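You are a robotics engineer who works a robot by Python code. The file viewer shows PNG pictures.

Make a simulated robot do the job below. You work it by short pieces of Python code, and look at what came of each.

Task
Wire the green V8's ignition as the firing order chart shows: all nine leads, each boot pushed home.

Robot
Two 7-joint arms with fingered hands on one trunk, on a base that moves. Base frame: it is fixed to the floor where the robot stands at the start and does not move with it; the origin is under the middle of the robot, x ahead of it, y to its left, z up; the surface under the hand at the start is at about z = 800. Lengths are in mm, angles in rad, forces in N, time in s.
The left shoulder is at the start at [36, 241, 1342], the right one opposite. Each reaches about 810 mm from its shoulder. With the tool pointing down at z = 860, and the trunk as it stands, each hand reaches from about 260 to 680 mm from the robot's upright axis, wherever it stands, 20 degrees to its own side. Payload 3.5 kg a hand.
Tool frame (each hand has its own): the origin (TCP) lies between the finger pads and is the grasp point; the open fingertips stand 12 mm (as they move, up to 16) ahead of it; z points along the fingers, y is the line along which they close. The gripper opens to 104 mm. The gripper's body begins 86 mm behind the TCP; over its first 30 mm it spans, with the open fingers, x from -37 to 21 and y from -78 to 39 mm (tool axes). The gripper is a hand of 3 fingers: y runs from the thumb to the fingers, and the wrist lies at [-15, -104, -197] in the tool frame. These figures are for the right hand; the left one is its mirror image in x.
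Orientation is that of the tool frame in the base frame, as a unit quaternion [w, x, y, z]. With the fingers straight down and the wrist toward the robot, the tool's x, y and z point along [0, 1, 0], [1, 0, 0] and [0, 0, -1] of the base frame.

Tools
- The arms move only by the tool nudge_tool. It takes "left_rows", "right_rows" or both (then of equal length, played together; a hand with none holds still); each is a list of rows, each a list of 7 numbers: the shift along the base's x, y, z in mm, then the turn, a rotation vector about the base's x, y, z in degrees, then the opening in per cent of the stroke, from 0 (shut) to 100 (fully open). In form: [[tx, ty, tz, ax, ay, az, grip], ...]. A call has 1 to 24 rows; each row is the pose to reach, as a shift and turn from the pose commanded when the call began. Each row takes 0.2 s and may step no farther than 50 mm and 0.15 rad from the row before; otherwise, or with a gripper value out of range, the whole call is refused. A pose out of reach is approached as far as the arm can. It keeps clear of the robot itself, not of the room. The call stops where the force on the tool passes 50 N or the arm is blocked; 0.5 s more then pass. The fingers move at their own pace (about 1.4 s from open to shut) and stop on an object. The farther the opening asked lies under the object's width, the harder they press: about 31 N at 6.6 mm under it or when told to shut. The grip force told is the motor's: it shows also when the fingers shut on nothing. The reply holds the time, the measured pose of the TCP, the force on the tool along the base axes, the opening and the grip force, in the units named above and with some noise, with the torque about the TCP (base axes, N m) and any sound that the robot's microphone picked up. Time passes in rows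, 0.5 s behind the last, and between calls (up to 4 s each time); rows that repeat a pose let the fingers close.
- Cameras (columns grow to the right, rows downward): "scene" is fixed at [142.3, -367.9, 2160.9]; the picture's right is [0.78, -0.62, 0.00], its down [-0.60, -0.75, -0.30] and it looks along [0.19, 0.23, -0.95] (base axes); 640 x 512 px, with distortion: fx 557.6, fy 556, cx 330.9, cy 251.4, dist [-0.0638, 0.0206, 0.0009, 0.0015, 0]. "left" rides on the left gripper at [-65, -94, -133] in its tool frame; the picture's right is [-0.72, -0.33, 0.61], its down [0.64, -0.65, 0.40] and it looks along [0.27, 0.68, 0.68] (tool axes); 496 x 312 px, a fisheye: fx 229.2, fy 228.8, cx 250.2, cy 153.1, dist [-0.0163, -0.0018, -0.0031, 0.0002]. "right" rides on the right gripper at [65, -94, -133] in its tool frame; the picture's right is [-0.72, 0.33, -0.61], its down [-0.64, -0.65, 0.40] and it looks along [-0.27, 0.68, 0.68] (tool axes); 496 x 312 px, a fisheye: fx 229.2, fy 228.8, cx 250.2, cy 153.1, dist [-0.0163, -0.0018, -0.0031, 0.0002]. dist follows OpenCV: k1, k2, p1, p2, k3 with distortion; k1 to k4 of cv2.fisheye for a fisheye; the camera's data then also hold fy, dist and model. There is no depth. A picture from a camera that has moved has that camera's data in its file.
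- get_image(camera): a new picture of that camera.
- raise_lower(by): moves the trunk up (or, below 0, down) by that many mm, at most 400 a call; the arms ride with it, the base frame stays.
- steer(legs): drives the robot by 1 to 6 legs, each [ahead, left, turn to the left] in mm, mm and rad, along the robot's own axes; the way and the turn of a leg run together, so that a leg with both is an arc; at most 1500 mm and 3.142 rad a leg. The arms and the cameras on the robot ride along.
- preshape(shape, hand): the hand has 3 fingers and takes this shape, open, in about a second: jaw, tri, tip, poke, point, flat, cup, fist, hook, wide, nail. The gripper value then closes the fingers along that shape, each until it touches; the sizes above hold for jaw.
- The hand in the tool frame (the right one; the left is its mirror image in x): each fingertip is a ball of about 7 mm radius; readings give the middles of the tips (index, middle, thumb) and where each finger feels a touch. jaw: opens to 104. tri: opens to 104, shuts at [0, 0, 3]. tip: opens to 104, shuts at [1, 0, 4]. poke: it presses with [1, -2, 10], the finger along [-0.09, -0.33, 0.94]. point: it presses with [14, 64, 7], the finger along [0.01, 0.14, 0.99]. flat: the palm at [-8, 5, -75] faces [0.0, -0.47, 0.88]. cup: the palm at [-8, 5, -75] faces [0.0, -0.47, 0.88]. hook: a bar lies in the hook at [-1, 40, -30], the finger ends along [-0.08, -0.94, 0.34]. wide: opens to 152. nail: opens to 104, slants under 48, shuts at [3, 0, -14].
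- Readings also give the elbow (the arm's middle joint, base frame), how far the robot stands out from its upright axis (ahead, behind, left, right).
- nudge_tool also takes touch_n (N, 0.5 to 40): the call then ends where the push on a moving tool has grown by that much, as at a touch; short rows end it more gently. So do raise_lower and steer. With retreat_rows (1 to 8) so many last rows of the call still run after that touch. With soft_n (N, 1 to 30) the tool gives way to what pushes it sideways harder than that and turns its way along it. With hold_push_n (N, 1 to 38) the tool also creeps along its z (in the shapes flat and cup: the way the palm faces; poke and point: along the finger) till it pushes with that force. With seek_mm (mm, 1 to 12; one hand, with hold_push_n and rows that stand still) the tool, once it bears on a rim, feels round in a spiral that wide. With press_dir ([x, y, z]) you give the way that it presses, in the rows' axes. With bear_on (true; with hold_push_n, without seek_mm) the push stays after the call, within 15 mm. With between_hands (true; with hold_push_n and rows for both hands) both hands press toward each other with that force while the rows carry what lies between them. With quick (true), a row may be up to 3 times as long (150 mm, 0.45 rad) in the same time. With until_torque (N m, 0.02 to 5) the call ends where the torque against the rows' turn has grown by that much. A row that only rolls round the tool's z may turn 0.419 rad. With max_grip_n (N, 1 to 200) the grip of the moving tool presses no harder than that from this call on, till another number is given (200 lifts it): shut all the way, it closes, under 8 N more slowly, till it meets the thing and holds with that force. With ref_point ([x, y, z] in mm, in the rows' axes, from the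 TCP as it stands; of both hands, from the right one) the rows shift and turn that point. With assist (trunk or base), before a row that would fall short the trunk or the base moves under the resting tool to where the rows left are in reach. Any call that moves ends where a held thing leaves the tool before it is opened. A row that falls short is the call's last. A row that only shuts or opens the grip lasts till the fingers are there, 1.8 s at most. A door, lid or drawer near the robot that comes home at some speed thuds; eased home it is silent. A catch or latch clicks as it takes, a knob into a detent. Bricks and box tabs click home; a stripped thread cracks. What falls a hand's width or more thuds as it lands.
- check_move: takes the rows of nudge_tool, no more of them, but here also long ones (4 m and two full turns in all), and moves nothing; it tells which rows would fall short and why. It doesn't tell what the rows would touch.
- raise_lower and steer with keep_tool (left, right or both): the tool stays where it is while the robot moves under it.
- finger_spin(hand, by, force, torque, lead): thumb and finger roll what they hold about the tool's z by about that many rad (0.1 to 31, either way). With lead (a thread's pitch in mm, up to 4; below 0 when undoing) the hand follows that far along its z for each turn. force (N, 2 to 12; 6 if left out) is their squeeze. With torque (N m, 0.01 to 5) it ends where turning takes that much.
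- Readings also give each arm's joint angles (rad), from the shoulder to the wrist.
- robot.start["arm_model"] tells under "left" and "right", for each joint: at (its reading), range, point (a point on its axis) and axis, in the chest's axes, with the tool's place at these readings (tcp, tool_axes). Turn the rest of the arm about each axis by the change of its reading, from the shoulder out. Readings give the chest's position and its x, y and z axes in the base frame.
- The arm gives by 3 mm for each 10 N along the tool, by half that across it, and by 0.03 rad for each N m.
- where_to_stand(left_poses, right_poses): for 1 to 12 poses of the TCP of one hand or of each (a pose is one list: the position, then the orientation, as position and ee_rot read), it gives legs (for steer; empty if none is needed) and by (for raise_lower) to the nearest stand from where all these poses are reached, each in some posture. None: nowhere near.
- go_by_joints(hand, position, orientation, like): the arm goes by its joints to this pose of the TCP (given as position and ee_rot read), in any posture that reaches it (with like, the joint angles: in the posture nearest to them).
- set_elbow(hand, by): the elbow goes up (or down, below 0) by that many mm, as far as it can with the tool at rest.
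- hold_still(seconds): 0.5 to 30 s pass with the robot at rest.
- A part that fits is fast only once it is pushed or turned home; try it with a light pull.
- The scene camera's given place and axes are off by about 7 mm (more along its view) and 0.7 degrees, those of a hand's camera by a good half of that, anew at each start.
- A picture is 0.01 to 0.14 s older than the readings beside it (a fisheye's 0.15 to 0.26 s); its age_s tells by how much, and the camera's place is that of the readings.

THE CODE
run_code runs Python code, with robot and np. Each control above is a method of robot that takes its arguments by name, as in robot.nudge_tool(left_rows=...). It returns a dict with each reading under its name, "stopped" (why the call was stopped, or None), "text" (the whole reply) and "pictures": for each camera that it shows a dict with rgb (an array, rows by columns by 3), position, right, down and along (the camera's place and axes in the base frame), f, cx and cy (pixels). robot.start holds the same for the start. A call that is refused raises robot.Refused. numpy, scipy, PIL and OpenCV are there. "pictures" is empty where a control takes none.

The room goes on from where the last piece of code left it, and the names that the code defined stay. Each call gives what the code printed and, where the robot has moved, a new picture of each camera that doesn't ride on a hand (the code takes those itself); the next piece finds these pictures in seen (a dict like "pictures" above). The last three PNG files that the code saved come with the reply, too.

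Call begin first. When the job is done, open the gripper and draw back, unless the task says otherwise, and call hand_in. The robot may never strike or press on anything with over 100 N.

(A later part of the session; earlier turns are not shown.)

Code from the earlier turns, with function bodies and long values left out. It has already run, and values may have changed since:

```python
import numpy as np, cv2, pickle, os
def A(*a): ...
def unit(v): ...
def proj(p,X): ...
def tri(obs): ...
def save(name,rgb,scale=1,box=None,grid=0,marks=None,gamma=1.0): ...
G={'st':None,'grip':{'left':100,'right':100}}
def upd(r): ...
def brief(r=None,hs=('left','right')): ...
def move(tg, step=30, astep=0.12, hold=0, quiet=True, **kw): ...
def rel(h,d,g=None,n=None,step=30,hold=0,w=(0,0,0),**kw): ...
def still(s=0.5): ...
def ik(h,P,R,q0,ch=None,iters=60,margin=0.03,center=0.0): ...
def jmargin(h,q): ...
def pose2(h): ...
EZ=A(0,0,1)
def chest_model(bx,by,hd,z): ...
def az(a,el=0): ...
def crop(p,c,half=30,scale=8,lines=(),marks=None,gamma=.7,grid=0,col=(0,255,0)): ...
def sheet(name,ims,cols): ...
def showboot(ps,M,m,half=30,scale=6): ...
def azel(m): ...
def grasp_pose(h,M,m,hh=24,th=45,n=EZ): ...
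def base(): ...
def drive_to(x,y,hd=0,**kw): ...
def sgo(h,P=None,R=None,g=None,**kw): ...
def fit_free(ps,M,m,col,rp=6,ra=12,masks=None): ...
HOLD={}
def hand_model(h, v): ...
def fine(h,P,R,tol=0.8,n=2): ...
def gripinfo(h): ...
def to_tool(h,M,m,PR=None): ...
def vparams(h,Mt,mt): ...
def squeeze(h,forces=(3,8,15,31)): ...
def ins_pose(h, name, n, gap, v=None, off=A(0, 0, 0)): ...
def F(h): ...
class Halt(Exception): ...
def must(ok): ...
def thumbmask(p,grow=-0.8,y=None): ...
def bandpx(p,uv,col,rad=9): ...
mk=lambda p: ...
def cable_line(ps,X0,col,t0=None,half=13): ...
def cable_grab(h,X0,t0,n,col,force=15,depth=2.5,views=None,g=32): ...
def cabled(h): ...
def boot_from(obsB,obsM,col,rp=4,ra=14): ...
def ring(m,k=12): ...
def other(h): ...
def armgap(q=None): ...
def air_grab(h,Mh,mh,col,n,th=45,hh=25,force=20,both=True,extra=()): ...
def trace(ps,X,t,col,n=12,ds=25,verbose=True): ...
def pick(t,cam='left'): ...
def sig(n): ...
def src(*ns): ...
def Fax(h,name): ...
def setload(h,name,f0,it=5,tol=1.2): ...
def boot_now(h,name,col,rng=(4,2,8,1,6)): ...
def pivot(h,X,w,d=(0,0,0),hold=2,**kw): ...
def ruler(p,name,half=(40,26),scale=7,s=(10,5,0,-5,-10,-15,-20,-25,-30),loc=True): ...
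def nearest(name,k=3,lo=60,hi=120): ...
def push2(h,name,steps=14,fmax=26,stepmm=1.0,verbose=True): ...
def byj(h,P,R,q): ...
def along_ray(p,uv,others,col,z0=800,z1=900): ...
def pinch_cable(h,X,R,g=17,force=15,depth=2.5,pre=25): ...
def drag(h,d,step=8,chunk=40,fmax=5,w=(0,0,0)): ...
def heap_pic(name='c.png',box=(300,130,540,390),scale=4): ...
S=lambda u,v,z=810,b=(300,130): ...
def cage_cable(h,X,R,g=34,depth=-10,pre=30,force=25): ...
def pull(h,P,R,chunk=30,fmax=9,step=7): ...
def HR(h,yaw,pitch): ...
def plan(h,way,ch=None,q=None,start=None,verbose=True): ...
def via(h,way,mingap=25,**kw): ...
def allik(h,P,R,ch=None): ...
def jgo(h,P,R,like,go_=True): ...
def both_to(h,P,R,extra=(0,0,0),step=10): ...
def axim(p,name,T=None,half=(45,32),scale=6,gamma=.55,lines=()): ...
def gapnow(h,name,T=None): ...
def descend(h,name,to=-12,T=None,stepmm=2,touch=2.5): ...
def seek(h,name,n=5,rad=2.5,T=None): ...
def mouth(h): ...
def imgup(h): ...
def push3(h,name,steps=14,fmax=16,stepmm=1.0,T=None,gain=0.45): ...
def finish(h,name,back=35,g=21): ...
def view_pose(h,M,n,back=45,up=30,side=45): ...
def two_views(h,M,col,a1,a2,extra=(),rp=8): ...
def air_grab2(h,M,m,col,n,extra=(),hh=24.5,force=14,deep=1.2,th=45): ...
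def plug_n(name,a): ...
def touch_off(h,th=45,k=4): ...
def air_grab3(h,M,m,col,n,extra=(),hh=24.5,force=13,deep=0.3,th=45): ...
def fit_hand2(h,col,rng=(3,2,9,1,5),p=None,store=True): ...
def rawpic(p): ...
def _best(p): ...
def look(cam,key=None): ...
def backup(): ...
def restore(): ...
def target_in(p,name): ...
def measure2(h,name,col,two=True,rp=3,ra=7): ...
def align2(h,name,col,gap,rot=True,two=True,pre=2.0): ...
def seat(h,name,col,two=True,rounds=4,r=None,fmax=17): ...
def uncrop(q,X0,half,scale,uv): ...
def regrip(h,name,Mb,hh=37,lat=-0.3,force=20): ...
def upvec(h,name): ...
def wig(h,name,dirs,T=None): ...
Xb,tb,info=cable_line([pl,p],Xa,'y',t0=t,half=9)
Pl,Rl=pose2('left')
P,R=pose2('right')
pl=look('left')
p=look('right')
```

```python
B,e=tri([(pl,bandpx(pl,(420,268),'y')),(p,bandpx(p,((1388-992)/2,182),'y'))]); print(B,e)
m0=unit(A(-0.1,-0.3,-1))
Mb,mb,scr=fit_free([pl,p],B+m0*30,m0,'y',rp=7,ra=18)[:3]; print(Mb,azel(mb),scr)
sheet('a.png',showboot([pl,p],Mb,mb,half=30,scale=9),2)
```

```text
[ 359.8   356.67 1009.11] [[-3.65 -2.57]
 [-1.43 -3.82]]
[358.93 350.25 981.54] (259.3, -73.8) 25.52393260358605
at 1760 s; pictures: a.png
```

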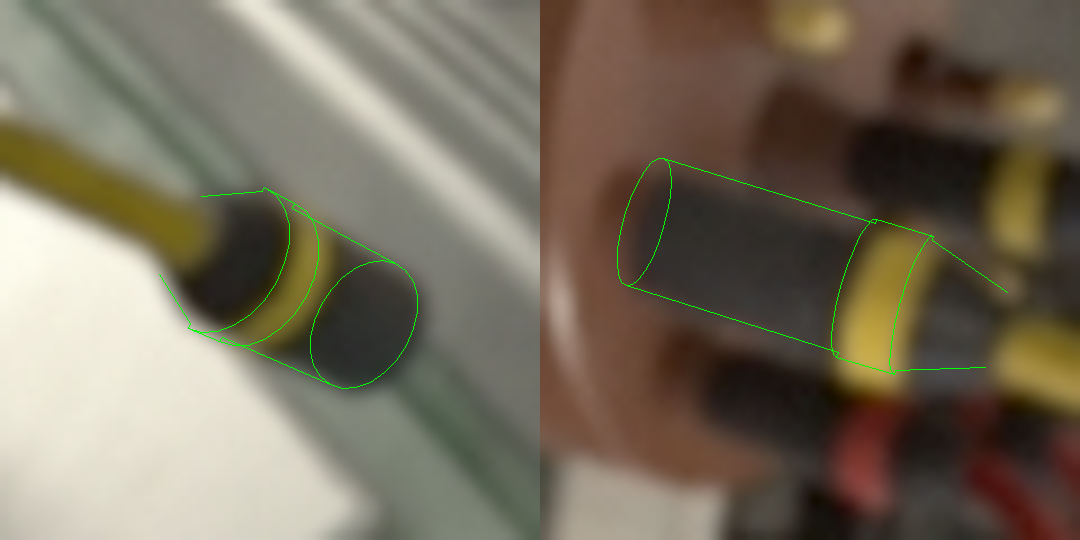

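```python
import linecache
def deff(code):
    fn='lib_%d'%len(G.setdefault('libs',[])); G['libs'].append(code)
    linecache.cache[fn]=(len(code),None,code.splitlines(True),fn)
    exec(compile(code,fn,'exec'),globals())
deff('''
def center_pinch(h,m,force=13,deep=0.0,th=45,tries=5,tol=0.55):
    for k in range(tries):
        squeeze(h,(4,)); o,w=touch_off(h,th=th)
        if o is None: print('no touch'); raise Halt('no touch')
        print('  touch offset %.2f'%o)
        if abs(o-deep)<tol:
            squeeze(h,(8,force)); still(1.0); o,w=touch_off(h,th=th); gf=G['st'][h+'_grip_force']
            print('  full: offset %.2f gf %.1f'%(o,gf))
            if abs(o-deep)<tol+0.25 and gf>force*0.85: return True
            gain=0.5
        else: gain=0.85
        if k==tries-1: break
        P,R=pose2(h); z=R[:,2]; dn=unit(z-m*(z@m))
        rel(h,(0,0,0),g=22,hold=2,max_grip_n=200)
        rel(h,dn*float(np.clip(-(o-deep)/0.45*gain,-2.5,2.5)),hold=3)
    return False
def air_grab4(h,M,m,col,n,extra=(),hh=24.5,force=13,deep=0.0,th=45,useother=False):
    P,R=grasp_pose(h,M,m,hh=hh,th=th,n=n); z=R[:,2]; dn=unit(z-m*(z@m))
    via(h,[(P-dn*36+m*-8,R)],g=30); must(sgo(h,P-dn*1.0,R,step=10)); fine(h,P-dn*1.0,R); still(0.7)
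    p=look(h); ps=[p]+list(extra); mk=[thumbmask(p)]+[None]*len(extra)
    M2,m2,s=fit_free(ps,M,m,col,rp=4,ra=6,masks=mk)[:3]
    v=vparams(h,*to_tool(h,M2,m2)); print('boot',M2.round(1),azel(m2),'score %.1f'%s,'in tool',v.round(1))
    ims=showboot([p],M2,m2,half=35,scale=5)
    if np.linalg.norm(M2-M)>7: sheet('a.png',ims,3); raise Halt('boot moved')
    P2,R2=grasp_pose(h,M2,m,hh=hh,th=th,n=n); d=P2-pose2(h)[0]
    if np.linalg.norm(d)>0.8: rel(h,d,hold=2)
    ok=center_pinch(h,m,force=force,deep=deep,th=th)
    p=look(h); HOLD[h]=A(hh,-0.5,v[2],-0.5,0); fit_hand2(h,col,rng=(3,1.5,7,1,5),p=p)
    P,R=pose2(h); Mt,mt=hand_model(h,HOLD[h])
    ims+=showboot([p],P+R@Mt,R@mt,half=35,scale=5)+[crop(p,proj(p,P+R@(Mt-mt*20))[0],35,5,gamma=0.55)]
    sheet('a.png',ims,3); return ok
''')
Mb2=Mb+A(1.5,0,0)
print(air_grab4('right',Mb2,mb,'y',az(240),extra=[p],th=42))
```

```text
right path: margin 0.74 clear 119 armgap 97 [ 0.8  0.6 -1.2  1.3 -1.4  1.3  0.8]
boot [359.5 355.1 979. ] (260.3, -69.1) score 26.3 in tool [25.3 -7.2 46.2  4.3 -2.2]
4 right w 10.4 gf 4.0 tips [[1.1, 13.2, 3.9], [-8.9, -4.0, -52.5], [0.4, -13.3, 2.9]] touch [[0.7, 8.0, 1.8], None, [2.0, -7.4, 1.9]]
  touch offset 2.22
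4 right w 11.1 gf 3.8 tips [[1.4, 12.0, 3.9], [-9.1, -4.1, -52.7], [0.1, -15.8, 3.1]] touch [[0.6, 7.2, 2.6], None, [0.3, -8.7, 3.3]]
  touch offset 0.35
8 right w 8.8 gf 8.2 tips [[1.0, 10.6, 5.3], [-9.4, -3.0, -58.1], [0.6, -14.0, 2.8]] touch [[0.2, 6.4, 3.5], None, [-0.5, -8.6, 3.1]]
13 right w 9.8 gf 12.6 tips [[0.9, 11.0, 4.0], [-9.4, -3.0, -58.1], [1.0, -13.5, 3.2]] touch [[0.1, 6.9, 2.1], None, [0.1, -8.5, 2.4]]
  full: offset 0.39 gf 12.7
right hold [23.4 -0.5 43.3 -0.8  1.6] gf 12.7
True
at 1776 s; pictures: scene, a.png
```

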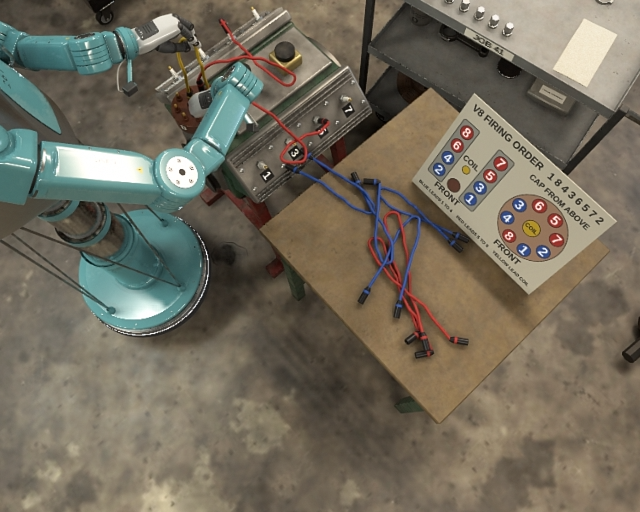

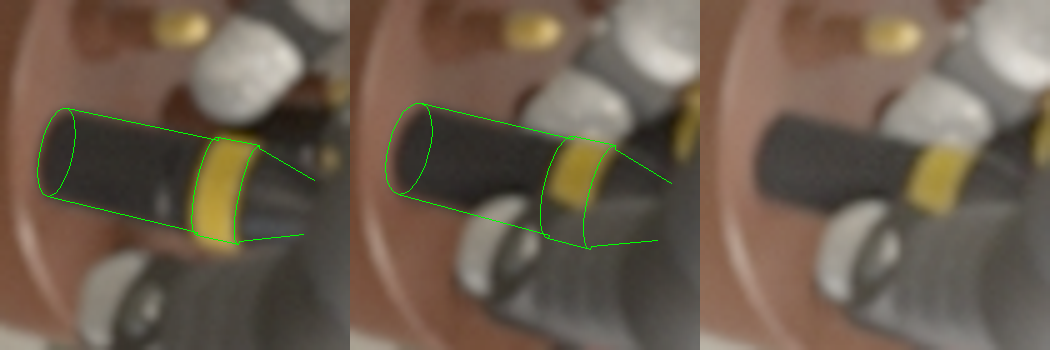

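```python
rel('left',(0,0,0),g=100,hold=6,max_grip_n=200)
Pl,Rl=pose2('left')
r=rel('left',unit(-Rl[:,2]+0.3*EZ)*45+A(0,20,0),n=6,touch_n=4); print(r['stopped'])
r=rel('left',A(0,70,10),n=6); print(r['stopped'])
P,R=ins_pose('right','coil',az(225),75); P0,R0=pose2('right')
Pm=A(P0[0]+5,P0[1]-5,P[2]+3)
print(plan('right',[(Pm,R)]))
ok=pull('right',Pm,R,chunk=30,fmax=3); print(ok, touch_off('right')); gripinfo('right')
pl=look('left'); p=look('right'); save('b.png',np.hstack([pl['rgb'],p['rgb']]),2)
```

```text
None
None
right path: margin 0.86 clear 121 armgap 152 [ 0.7  0.7 -1.   1.5 -1.3  1.   0.8]
(array([ 0.67,  0.73, -0.99,  1.52, -1.31,  1.02,  0.82]), np.float64(0.8564351672021362), 121, 152)
[ 362.  357. 1032.] [ 0.5 -0.2 -0. ] [ 0.4 -0.2 -0.4] sp 17.8  110
[ 363.  356. 1056.] [ 0.1 -0.  -0.7] [-0.6  0.2  0.4] sp 17.8  130
[ 363.  352. 1082.] [-0.5  0.2 -0.4] [-0.   0.2 -0. ] sp 18.7  154
True (0.5303300858899106, 15.299999999999997)
right w 9.1 gf 8.8 tips [[1.4, 10.6, 5.4], [-8.8, -2.2, -56.9], [0.8, -13.7, 2.6]] touch [[0.3, 7.0, 3.1], None, [0.1, -7.7, 2.7]]
at 1796 s; pictures: scene, b.png
```

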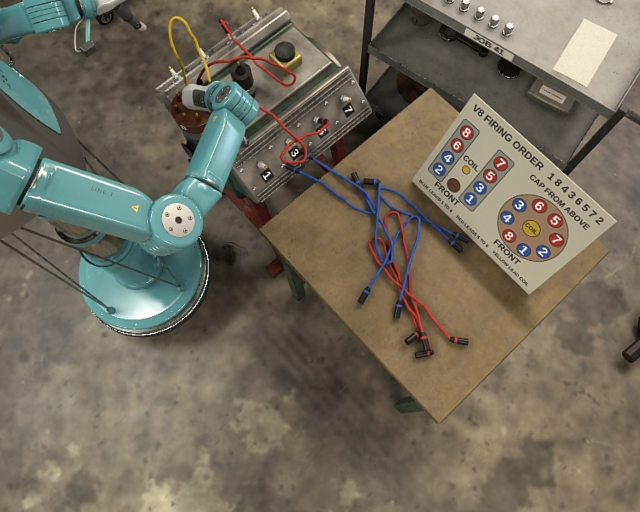

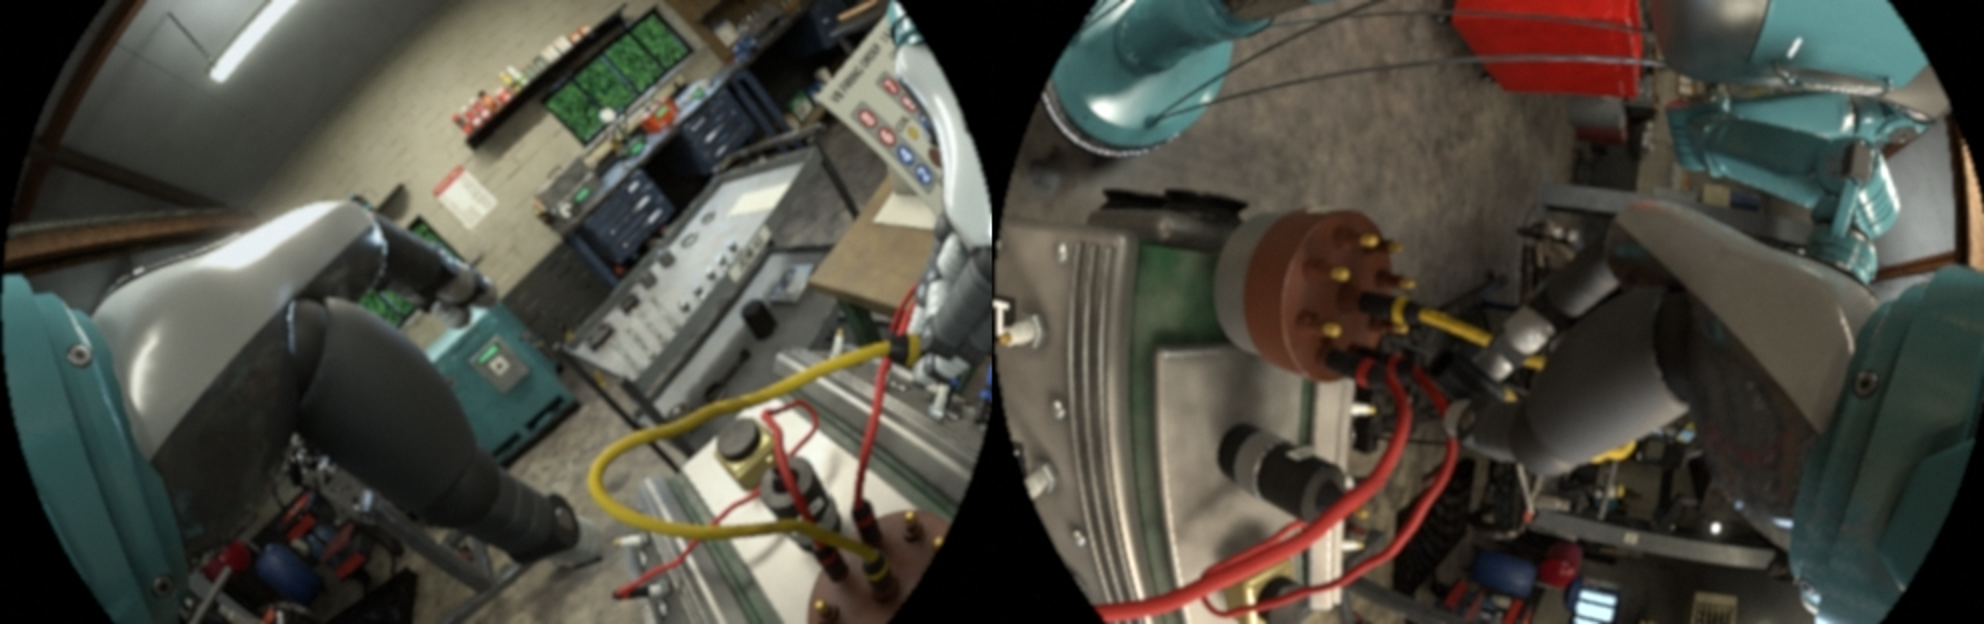

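```python
drive_to(5,485); print(base(), pose2('right')[0].round(), touch_off('right'))
P,R=ins_pose('right','coil',az(225),72,v=A(23.5,-0.5,43,-0.8,0))
print(plan('right',[(P,R)]))
ok=pull('right',P,R,chunk=35,fmax=3); print(ok, touch_off('right')); gripinfo('right')
still(0.5); pl=look('left'); p=look('right'); save('b.png',np.hstack([pl['rgb'],p['rgb']]),2)
```

```text
[  4.3  488.8    0.02] [ 437.  374. 1083.] (16.625848192648697, 20.375)
right path: margin 0.86 clear 139 armgap 137 [ 0.8  0.5 -1.   1.2 -1.4  1.   0.8]
(array([ 0.79,  0.46, -1.03,  1.24, -1.35,  1.02,  0.84]), np.float64(0.8627960817577338), 139, 137)
[ 452.  398. 1080.] [ 0.  -0.5 -0.3] [ 0.1  0.  -0.1] sp 8.5  147
[ 470.  422. 1077.] [-0.1 -0.  -0.4] [ 0.3  0.2 -0.3] sp 7.5  144
[ 484.  445. 1073.] [-0.2 -0.2 -0.2] [ 0.   0.1 -0.2] sp 7.7  139
True (24.05930822987228, 20.700000000000003)
right w 0.1 gf 11.4 tips [[5.7, 2.2, 4.1], [-9.0, -2.2, -58.8], [4.8, -6.1, 1.8]] touch [[3.0, 7.9, -21.2], [-5.4, 1.4, -32.0], [5.6, -15.3, -34.7]]
at 1818 s; pictures: scene, b.png
```

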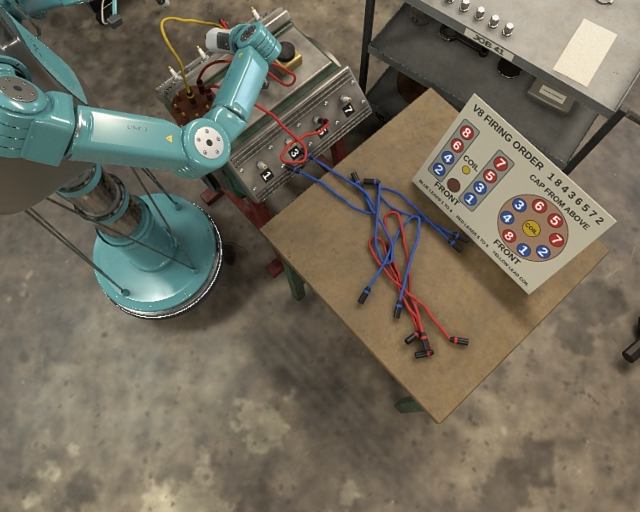

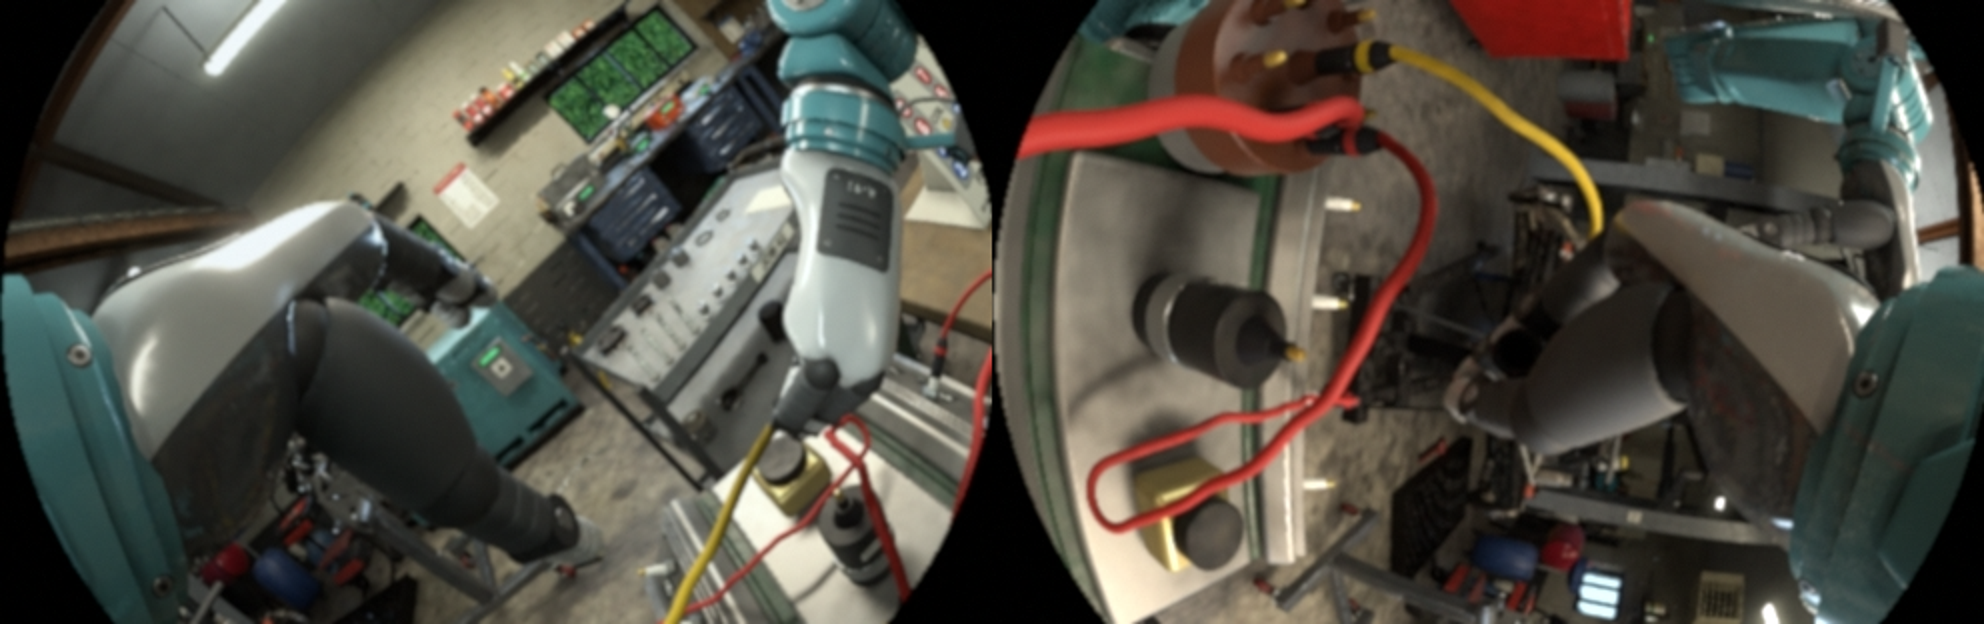

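```python
sc=look('scene'); save('a.png',sc['rgb'],7,box=(145,0,265,120),grid=10)
for uv in [(212,22),(200,21),(188,20),(176,19),(166,20),(162,27),(166,38),(173,52),(180,68)]:
    print(uv, along_ray(sc,uv,[pl],'y',1000,1200), along_ray(sc,uv,[p],'y',1000,1200))
```

```text
(212, 22) [] []
(200, 21) [] []
(188, 20) [] []
(176, 19) [] []
(166, 20) [array([ 379.6,  535. , 1133.5]), array([ 376.3,  522.8, 1147.5])] [array([ 389.3,  570.9, 1092.5])]
(162, 27) [array([ 350.8,  479.6, 1185.5]), array([ 348.9,  472.3, 1194. ])] [array([ 372. ,  563.4, 1088.5])]
(166, 38) [] [array([ 363.8,  536.6, 1082. ])]
(173, 52) [] [array([ 358.1,  504.7, 1067.5])]
(180, 68) [] [array([ 350.8,  473.6, 1045.5])]
at 1822 s; pictures: a.png
```

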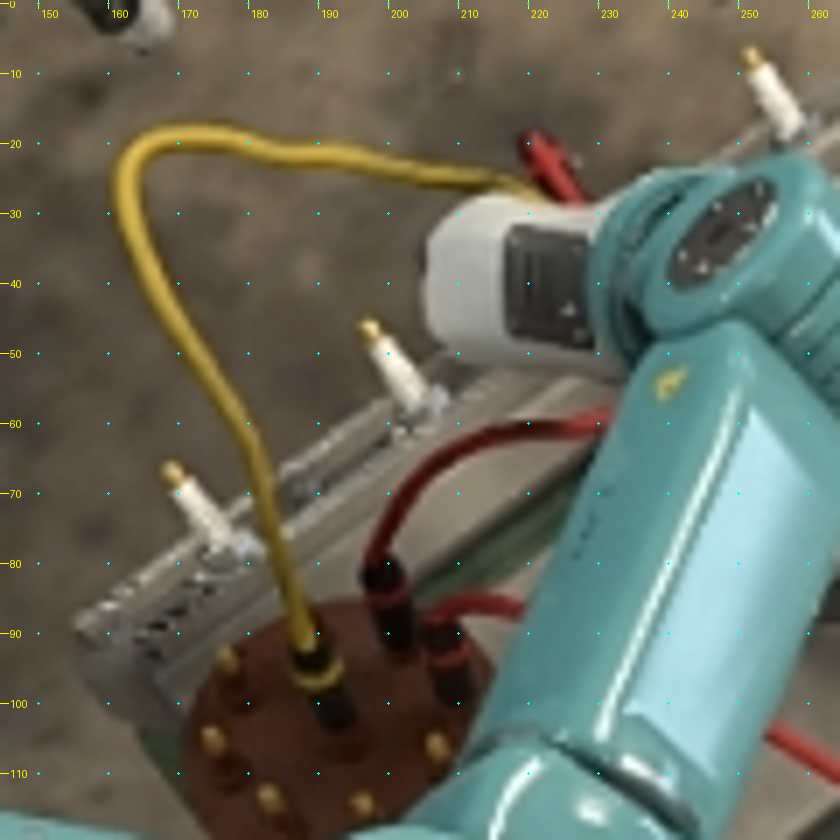

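```python
ql=A(*G['st']['left_joint angles']); qr=A(*G['st']['right_joint angles'])
Pr,Rr=pose2('right'); Pi,Ri=ins_pose('right','coil',az(225),-17,v=A(24,-.5,43,-.8,0))
for bx,by,z in [(5,489,1470),(5,400,1470),(5,400,1540),(5,330,1500),(30,330,1500)]:
    ch=chest_model(bx,by,0,z)
    for yaw,pitch in [(15,30),(30,30),(30,45)]:
        Rl=HR('left',yaw,pitch); o=[]
        for X in (A(415,550,1092),A(461,483,1150),A(461,483,1105)):
            q=ik('left',X,Rl,ql,ch,iters=80,center=0.05); qq=q[0]
            o.append((round(float(q[1]),1),round(float(jmargin('left',qq)),2)))
        q2=ik('right',Pi,Ri,qr,ch,iters=80,center=0.05)
        print(bx,by,z,yaw,pitch,o,qq.round(1),'R',round(float(q2[1]),1),round(float(jmargin('right',q2[0])),2),q2[0].round(1))
```

```text
Traceback (most recent call last):
  File "code266", line 9, in <module>
    o.append((round(float(q[1]),1),round(float(jmargin('left',qq)),2)))
                                         ~~~~~^^^^^^^^^^^^^^^^^^^^
TypeError: only length-1 arrays can be converted to Python scalars
at 1822 s; pictures: none, as the robot has not moved
```

```python
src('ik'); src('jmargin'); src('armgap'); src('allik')
for bx,by,z in [(5,489,1470),(5,400,1470),(5,400,1540),(5,330,1500),(30,330,1500)]:
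    ch=chest_model(bx,by,0,z)
    for yaw,pitch in [(15,30),(30,30),(30,45)]:
        Rl=HR('left',yaw,pitch); o=[]
        for X in (A(415,550,1092),A(461,483,1150),A(461,483,1105)):
            q=ik('left',X,Rl,ql,ch,iters=80,center=0.05); qq=q[0]
            o.append((round(float(q[1]),1),round(float(np.min(jmargin('left',qq))),2)))
        q2=ik('right',Pi,Ri,qr,ch,iters=80,center=0.05)
        print(bx,by,z,yaw,pitch,o,qq.round(1),'R',round(float(q2[1]),1),round(float(np.min(jmargin('right',q2[0]))),2),q2[0].round(1))
```

```text
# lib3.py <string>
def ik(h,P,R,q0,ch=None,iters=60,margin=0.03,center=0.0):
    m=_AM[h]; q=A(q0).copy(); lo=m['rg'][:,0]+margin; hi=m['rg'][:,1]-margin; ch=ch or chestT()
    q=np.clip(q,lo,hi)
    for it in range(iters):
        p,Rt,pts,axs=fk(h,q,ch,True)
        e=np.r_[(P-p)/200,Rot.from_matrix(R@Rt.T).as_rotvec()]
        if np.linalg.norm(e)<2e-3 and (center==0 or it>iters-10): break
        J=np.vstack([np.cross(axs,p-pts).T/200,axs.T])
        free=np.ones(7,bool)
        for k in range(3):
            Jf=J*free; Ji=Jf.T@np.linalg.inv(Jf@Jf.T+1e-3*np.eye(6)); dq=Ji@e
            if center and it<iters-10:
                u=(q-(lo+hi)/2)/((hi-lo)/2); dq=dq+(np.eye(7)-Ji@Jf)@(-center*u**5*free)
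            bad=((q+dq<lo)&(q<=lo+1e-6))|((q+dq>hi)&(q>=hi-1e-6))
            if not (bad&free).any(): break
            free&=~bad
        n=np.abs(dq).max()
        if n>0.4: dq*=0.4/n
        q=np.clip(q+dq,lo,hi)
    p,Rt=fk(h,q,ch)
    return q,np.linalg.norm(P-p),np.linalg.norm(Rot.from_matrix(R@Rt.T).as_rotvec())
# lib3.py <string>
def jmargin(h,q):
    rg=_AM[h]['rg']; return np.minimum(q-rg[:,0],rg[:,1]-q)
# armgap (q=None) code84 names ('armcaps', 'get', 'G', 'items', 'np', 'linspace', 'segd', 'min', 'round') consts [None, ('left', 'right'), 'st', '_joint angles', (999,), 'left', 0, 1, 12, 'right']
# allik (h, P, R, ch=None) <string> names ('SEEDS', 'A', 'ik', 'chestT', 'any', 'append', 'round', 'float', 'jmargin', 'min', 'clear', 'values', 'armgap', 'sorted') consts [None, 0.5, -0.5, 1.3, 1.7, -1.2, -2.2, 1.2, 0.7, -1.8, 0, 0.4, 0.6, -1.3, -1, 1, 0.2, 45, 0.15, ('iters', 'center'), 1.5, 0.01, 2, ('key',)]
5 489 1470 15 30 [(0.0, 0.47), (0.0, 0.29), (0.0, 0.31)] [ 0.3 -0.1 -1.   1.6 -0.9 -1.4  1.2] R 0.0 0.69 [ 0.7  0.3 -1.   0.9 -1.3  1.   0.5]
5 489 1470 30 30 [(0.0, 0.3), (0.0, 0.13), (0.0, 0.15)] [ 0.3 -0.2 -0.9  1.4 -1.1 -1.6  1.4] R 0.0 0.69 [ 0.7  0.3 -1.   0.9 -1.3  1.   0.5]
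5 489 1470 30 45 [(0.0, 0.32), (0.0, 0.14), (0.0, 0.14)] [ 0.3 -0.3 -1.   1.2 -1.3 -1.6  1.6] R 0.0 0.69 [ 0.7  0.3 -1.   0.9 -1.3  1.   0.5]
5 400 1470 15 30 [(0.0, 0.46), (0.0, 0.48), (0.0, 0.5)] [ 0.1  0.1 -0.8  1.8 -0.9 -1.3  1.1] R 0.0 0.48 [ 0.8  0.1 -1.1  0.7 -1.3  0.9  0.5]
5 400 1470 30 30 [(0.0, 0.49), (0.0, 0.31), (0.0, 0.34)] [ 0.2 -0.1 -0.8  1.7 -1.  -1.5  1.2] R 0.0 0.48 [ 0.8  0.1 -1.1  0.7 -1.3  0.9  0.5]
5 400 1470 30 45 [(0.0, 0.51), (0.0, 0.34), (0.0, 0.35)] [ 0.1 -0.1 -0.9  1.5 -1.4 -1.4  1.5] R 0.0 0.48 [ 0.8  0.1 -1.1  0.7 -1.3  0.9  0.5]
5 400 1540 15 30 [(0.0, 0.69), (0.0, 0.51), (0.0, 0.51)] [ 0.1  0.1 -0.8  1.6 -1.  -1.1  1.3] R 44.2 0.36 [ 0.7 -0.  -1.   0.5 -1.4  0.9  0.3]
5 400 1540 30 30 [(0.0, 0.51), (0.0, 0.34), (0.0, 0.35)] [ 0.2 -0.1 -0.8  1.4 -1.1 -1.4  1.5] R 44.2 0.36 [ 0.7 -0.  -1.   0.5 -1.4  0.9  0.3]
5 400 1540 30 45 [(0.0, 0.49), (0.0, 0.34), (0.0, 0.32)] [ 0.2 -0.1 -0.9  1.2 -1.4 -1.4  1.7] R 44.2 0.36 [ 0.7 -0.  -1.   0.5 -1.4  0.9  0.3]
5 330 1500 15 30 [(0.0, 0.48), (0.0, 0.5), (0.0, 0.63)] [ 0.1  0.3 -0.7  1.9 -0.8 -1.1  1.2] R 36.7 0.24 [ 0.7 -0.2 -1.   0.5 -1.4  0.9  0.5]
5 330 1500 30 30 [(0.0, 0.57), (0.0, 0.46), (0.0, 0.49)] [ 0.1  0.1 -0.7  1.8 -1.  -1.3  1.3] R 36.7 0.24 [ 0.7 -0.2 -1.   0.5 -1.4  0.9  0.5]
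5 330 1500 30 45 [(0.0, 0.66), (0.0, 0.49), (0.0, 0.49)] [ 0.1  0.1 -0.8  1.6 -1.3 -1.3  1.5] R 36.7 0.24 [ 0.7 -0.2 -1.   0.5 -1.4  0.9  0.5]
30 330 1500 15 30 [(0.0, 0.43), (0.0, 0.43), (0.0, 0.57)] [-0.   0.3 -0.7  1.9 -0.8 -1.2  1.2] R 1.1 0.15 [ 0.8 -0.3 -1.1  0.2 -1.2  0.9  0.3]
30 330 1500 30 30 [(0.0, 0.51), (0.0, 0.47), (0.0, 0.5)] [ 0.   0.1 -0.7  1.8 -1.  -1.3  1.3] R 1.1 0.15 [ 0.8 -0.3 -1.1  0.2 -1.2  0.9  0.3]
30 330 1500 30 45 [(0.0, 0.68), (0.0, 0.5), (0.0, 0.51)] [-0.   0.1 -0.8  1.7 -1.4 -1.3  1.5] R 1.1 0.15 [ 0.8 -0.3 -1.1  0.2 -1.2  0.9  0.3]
at 1822 s; pictures: none, as the robot has not moved
```

```python
r=upd(robot.steer(legs=[[8.,-55.,0.]],keep_tool='both')); print(r['stopped']); still(0.6); print(base())
Rl=HR('left',22,25); X0=A(418,548,1092)
via('left',[(X0-Rl[:,2]*90,Rl)],g=40); via('left',[(X0-Rl[:,2]*50,Rl)]); still(0.7)
pl=look('left'); p=look('right'); sc=look('scene')
Xb,tb,info=cable_line([pl,sc],X0,'y',t0=unit(A(0.6,-0.8,0)),half=12); print(Xb,tb,info)
save('b.png',pl['rgb'],3,box=(140,100,420,312),marks=proj(pl,np.array([X0,Xb,Xb+10*tb])))
```

```text
None
[ 13.3  431.1    0.01]
left path: margin 0.22 clear 258 armgap 116 [-0.  -0.  -0.8  2.2 -1.  -1.6  0.8]
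left path: margin 0.39 clear 219 armgap 93 [ 0.1  0.2 -0.9  2.1 -0.8 -1.6  1.1]
[ 420.74  549.51 1086.38] [ 0.55 -0.83  0.05] {'sc': [0.99, 0.96], 'cond': 0.16, 'res': array([0., 0.])}
at 1835 s; pictures: scene, b.png
```

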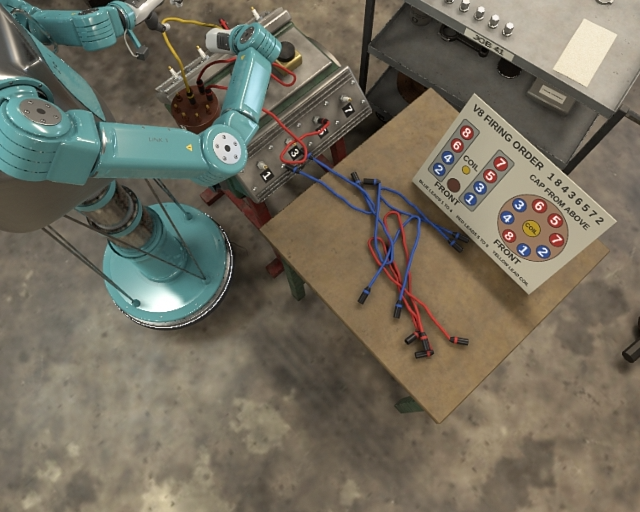

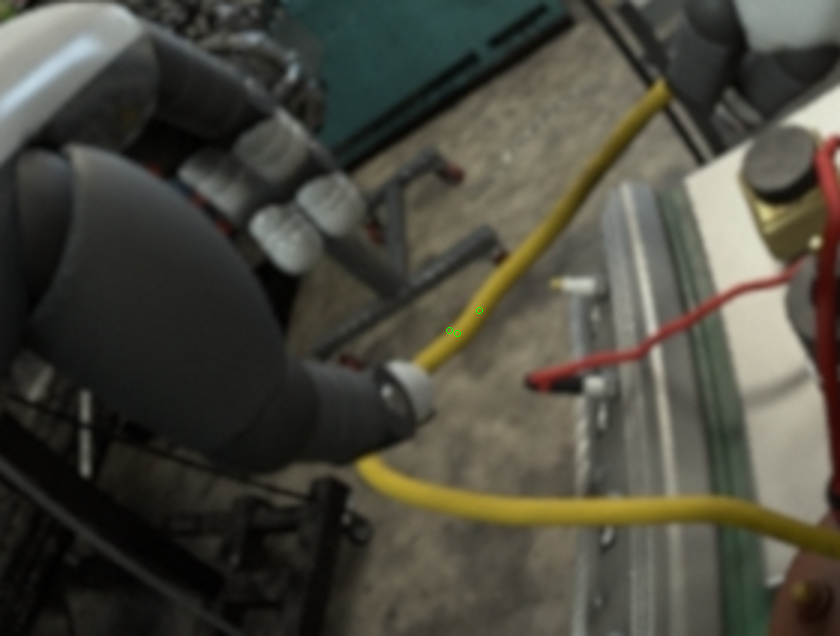

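```python
cage_cable('left',Xb+4*tb+A(0,0,2),Rl,g=36,depth=-6,pre=30,force=20); gripinfo('left')
pl=look('left'); p=look('right'); save('b.png',np.hstack([pl['rgb'],p['rgb']]),2)
```

```text
off aim [ 0.   0.3 -0.8] [ 0.4 -1.1  0.3]
20 left w 0.1 gf 19.8 tips [[-6.0, 5.2, 4.8], [10.6, 2.6, 3.9], [0.4, -14.6, 4.5]] touch None
left tip spread 18.5 gf 19.8
left w 0.1 gf 20.1 tips [[-6.4, 5.1, 4.6], [8.9, 4.1, 4.1], [0.3, -12.0, 4.3]] touch None
at 1844 s; pictures: scene, a.png, b.png
```

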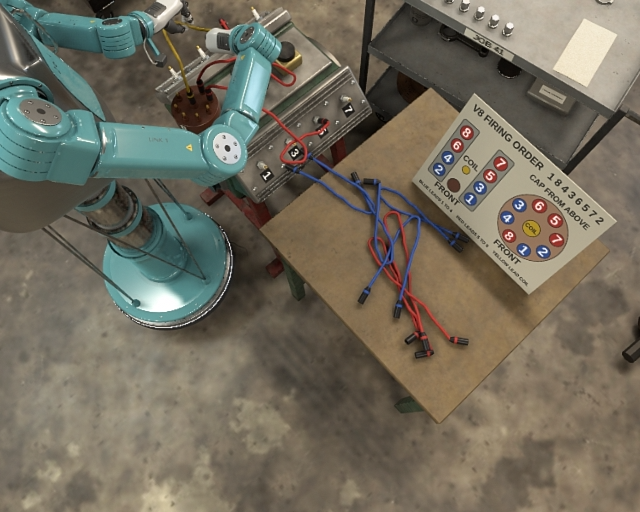

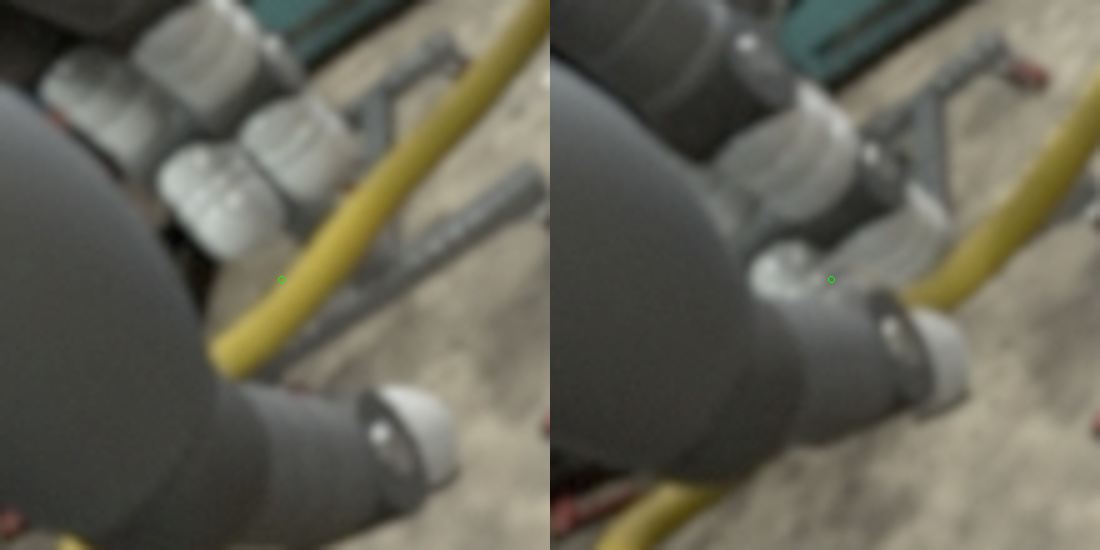

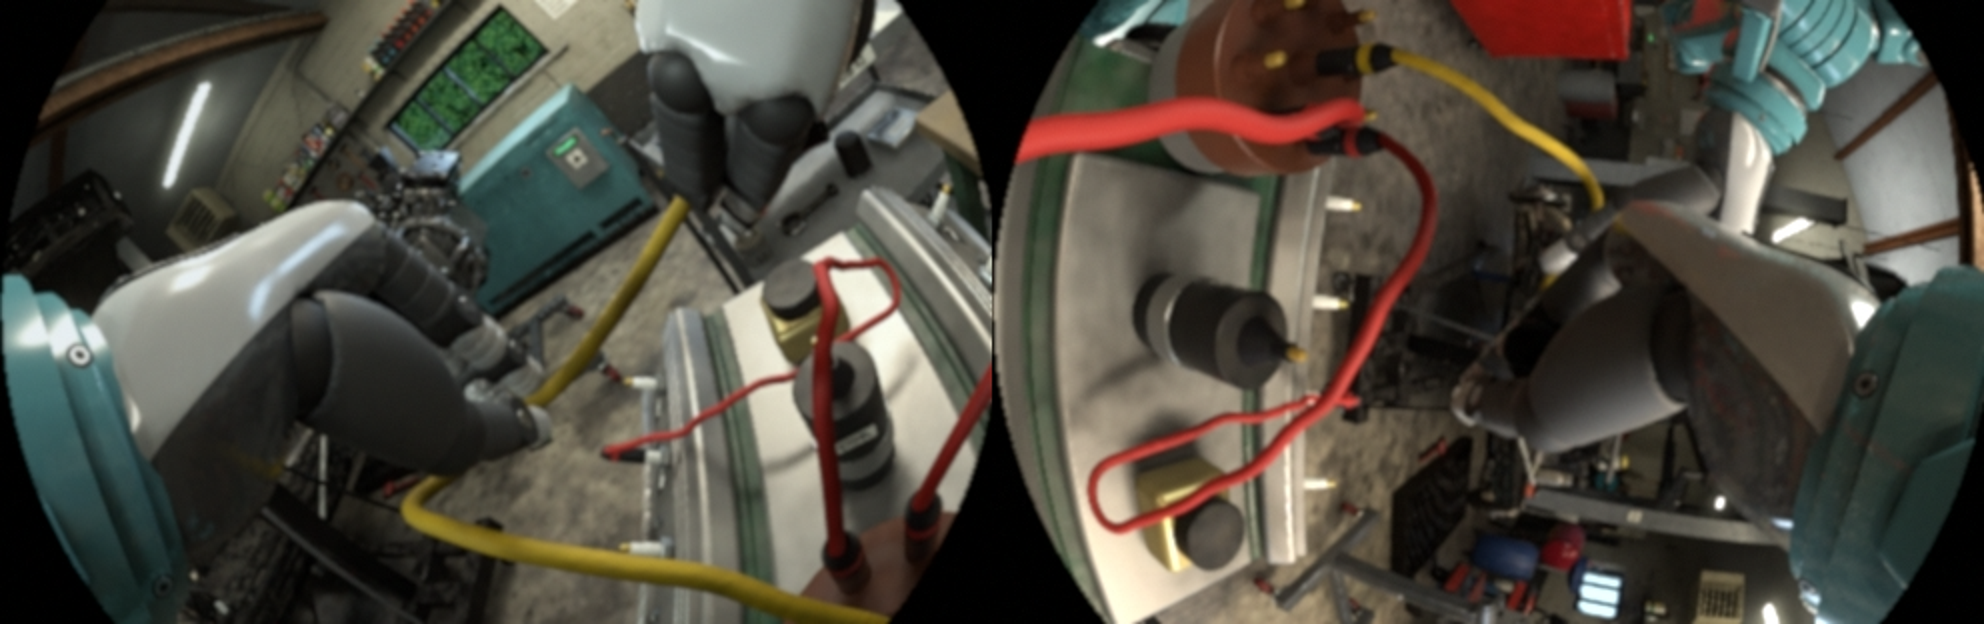

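```python
rel('left',(0,0,0),g=34,hold=4,max_grip_n=200)
Pl,Rl_=pose2('left'); rel('left',Rl_[:,2]*7-Rl_[:,1]*2,n=3,hold=2)
squeeze('left',(20,)); still(0.6); cabled('left'); gripinfo('left')
pl=look('left'); save('b.png',pl['rgb'],2)
```

```text
20 left w 0.0 gf 19.8 tips [[-7.4, 5.0, 5.4], [11.4, 2.5, 3.7], [0.0, -12.6, 3.9]] touch None
left tip spread 13.2 gf 20.2
left w 0.0 gf 20.2 tips [[-6.2, 3.0, 3.6], [9.7, 2.4, 3.0], [0.6, -10.5, 2.8]] touch None
at 1851 s; pictures: scene, b.png
```

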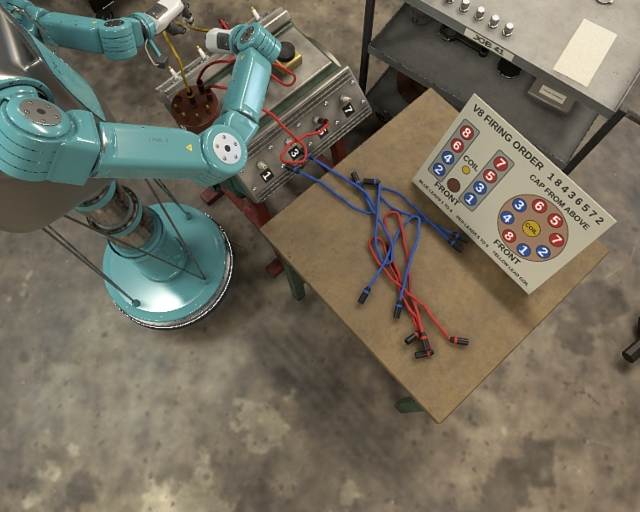

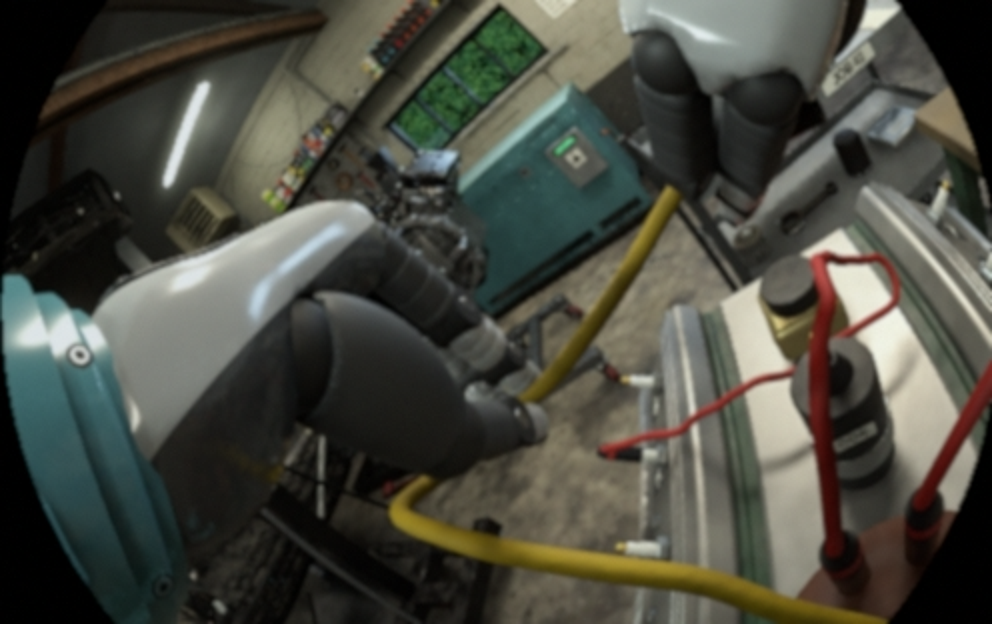

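```python
rel('left',(0,0,0),g=34,hold=4,max_grip_n=200)
Pl,Rl_=pose2('left'); rel('left',Rl_[:,2]*7,n=3,hold=2); still(0.5); p0=look('left')
squeeze('left',(20,)); still(0.6); cabled('left'); gripinfo('left')
pl=look('left'); Pl,Rl_=pose2('left'); sheet('b.png',[crop(q,proj(q,Pl)[0],55,5,marks=proj(q,Pl)) for q in (p0,pl)],2); print(Pl)
```

```text
20 left w 0.2 gf 20.1 tips [[-6.7, 6.4, 5.2], [11.4, 2.3, 3.6], [1.1, -8.0, 4.3]] touch None
left tip spread 6.9 gf 19.7
left w 0.2 gf 19.7 tips [[-6.3, 4.8, 4.5], [11.1, 0.5, 3.0], [1.3, -4.3, 2.7]] touch None
[ 429.5   546.6  1069.38]
at 1858 s; pictures: scene, b.png
```

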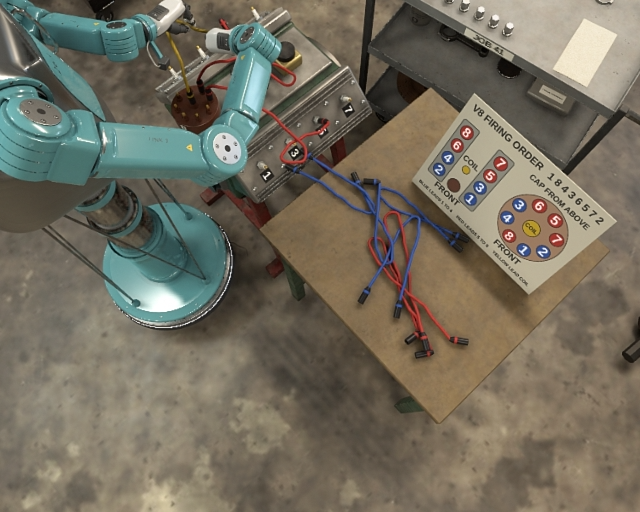

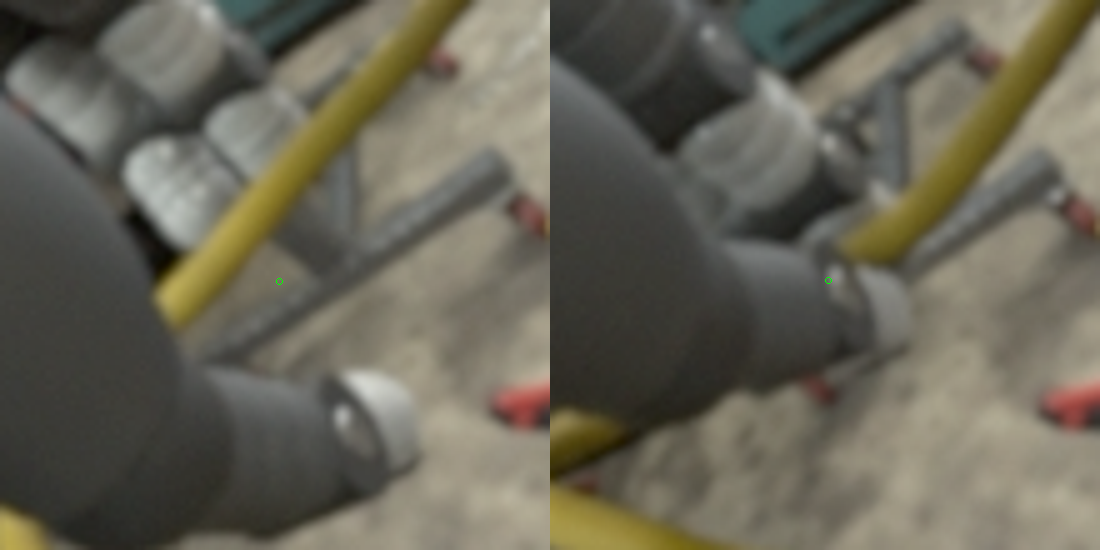

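```python
Pl,Rl_=pose2('left'); P,R=pose2('right')
for k in range(2):
    d=A(5,-25,50)*(k+1)/2
    r=move({'left':(Pl+d,Rl_,0),'right':(P+d,R,0)},step=7,hold=1); print(F('left'),F('right'))
rel('right',(0,0,0),g=70,hold=5,max_grip_n=200); still(0.5)
r=rel('right',-R[:,2]*45+A(0,-15,0),n=6,touch_n=4); print(r['stopped'])
rel('right',A(-10,-20,0),g=30,n=4); still(0.8)
pl=look('left'); p=look('right'); save('b.png',np.hstack([pl['rgb'],p['rgb']]),2); brief()
```

```text
[ 1.5 -1.5  0.6] [-2.3  1.7 -1.3]
[ 0.8 -0.1  0. ] [-0.9 -0.7 -0.7]
None
L [ 434.9  522.  1119.8] F [-0.8, 1.1, -1.1] T [0.01, -0.01, 0.0] w 0.2 gf 19.9 q [0.262, 0.162, -0.972, 1.93, -0.747, -1.62, 1.192]
R [ 456.8  364.4 1156.3] F [0.3, -0.2, -0.6] T [-0.03, 0.02, 0.0] w 30.5 gf 0.1 q [0.798, 0.679, -0.977, 1.651, -1.379, 1.044, 1.119]
  t 1869.4 stopped None base [13.3, 431.1, 0.012] chest [14.3, 433.1, 1471.6] {'left_mean force': [-0.2, -0.42, -0.98], 'right_mean force': [0.16, 0.01, -0.01]}
at 1869 s; pictures: scene, b.png
```

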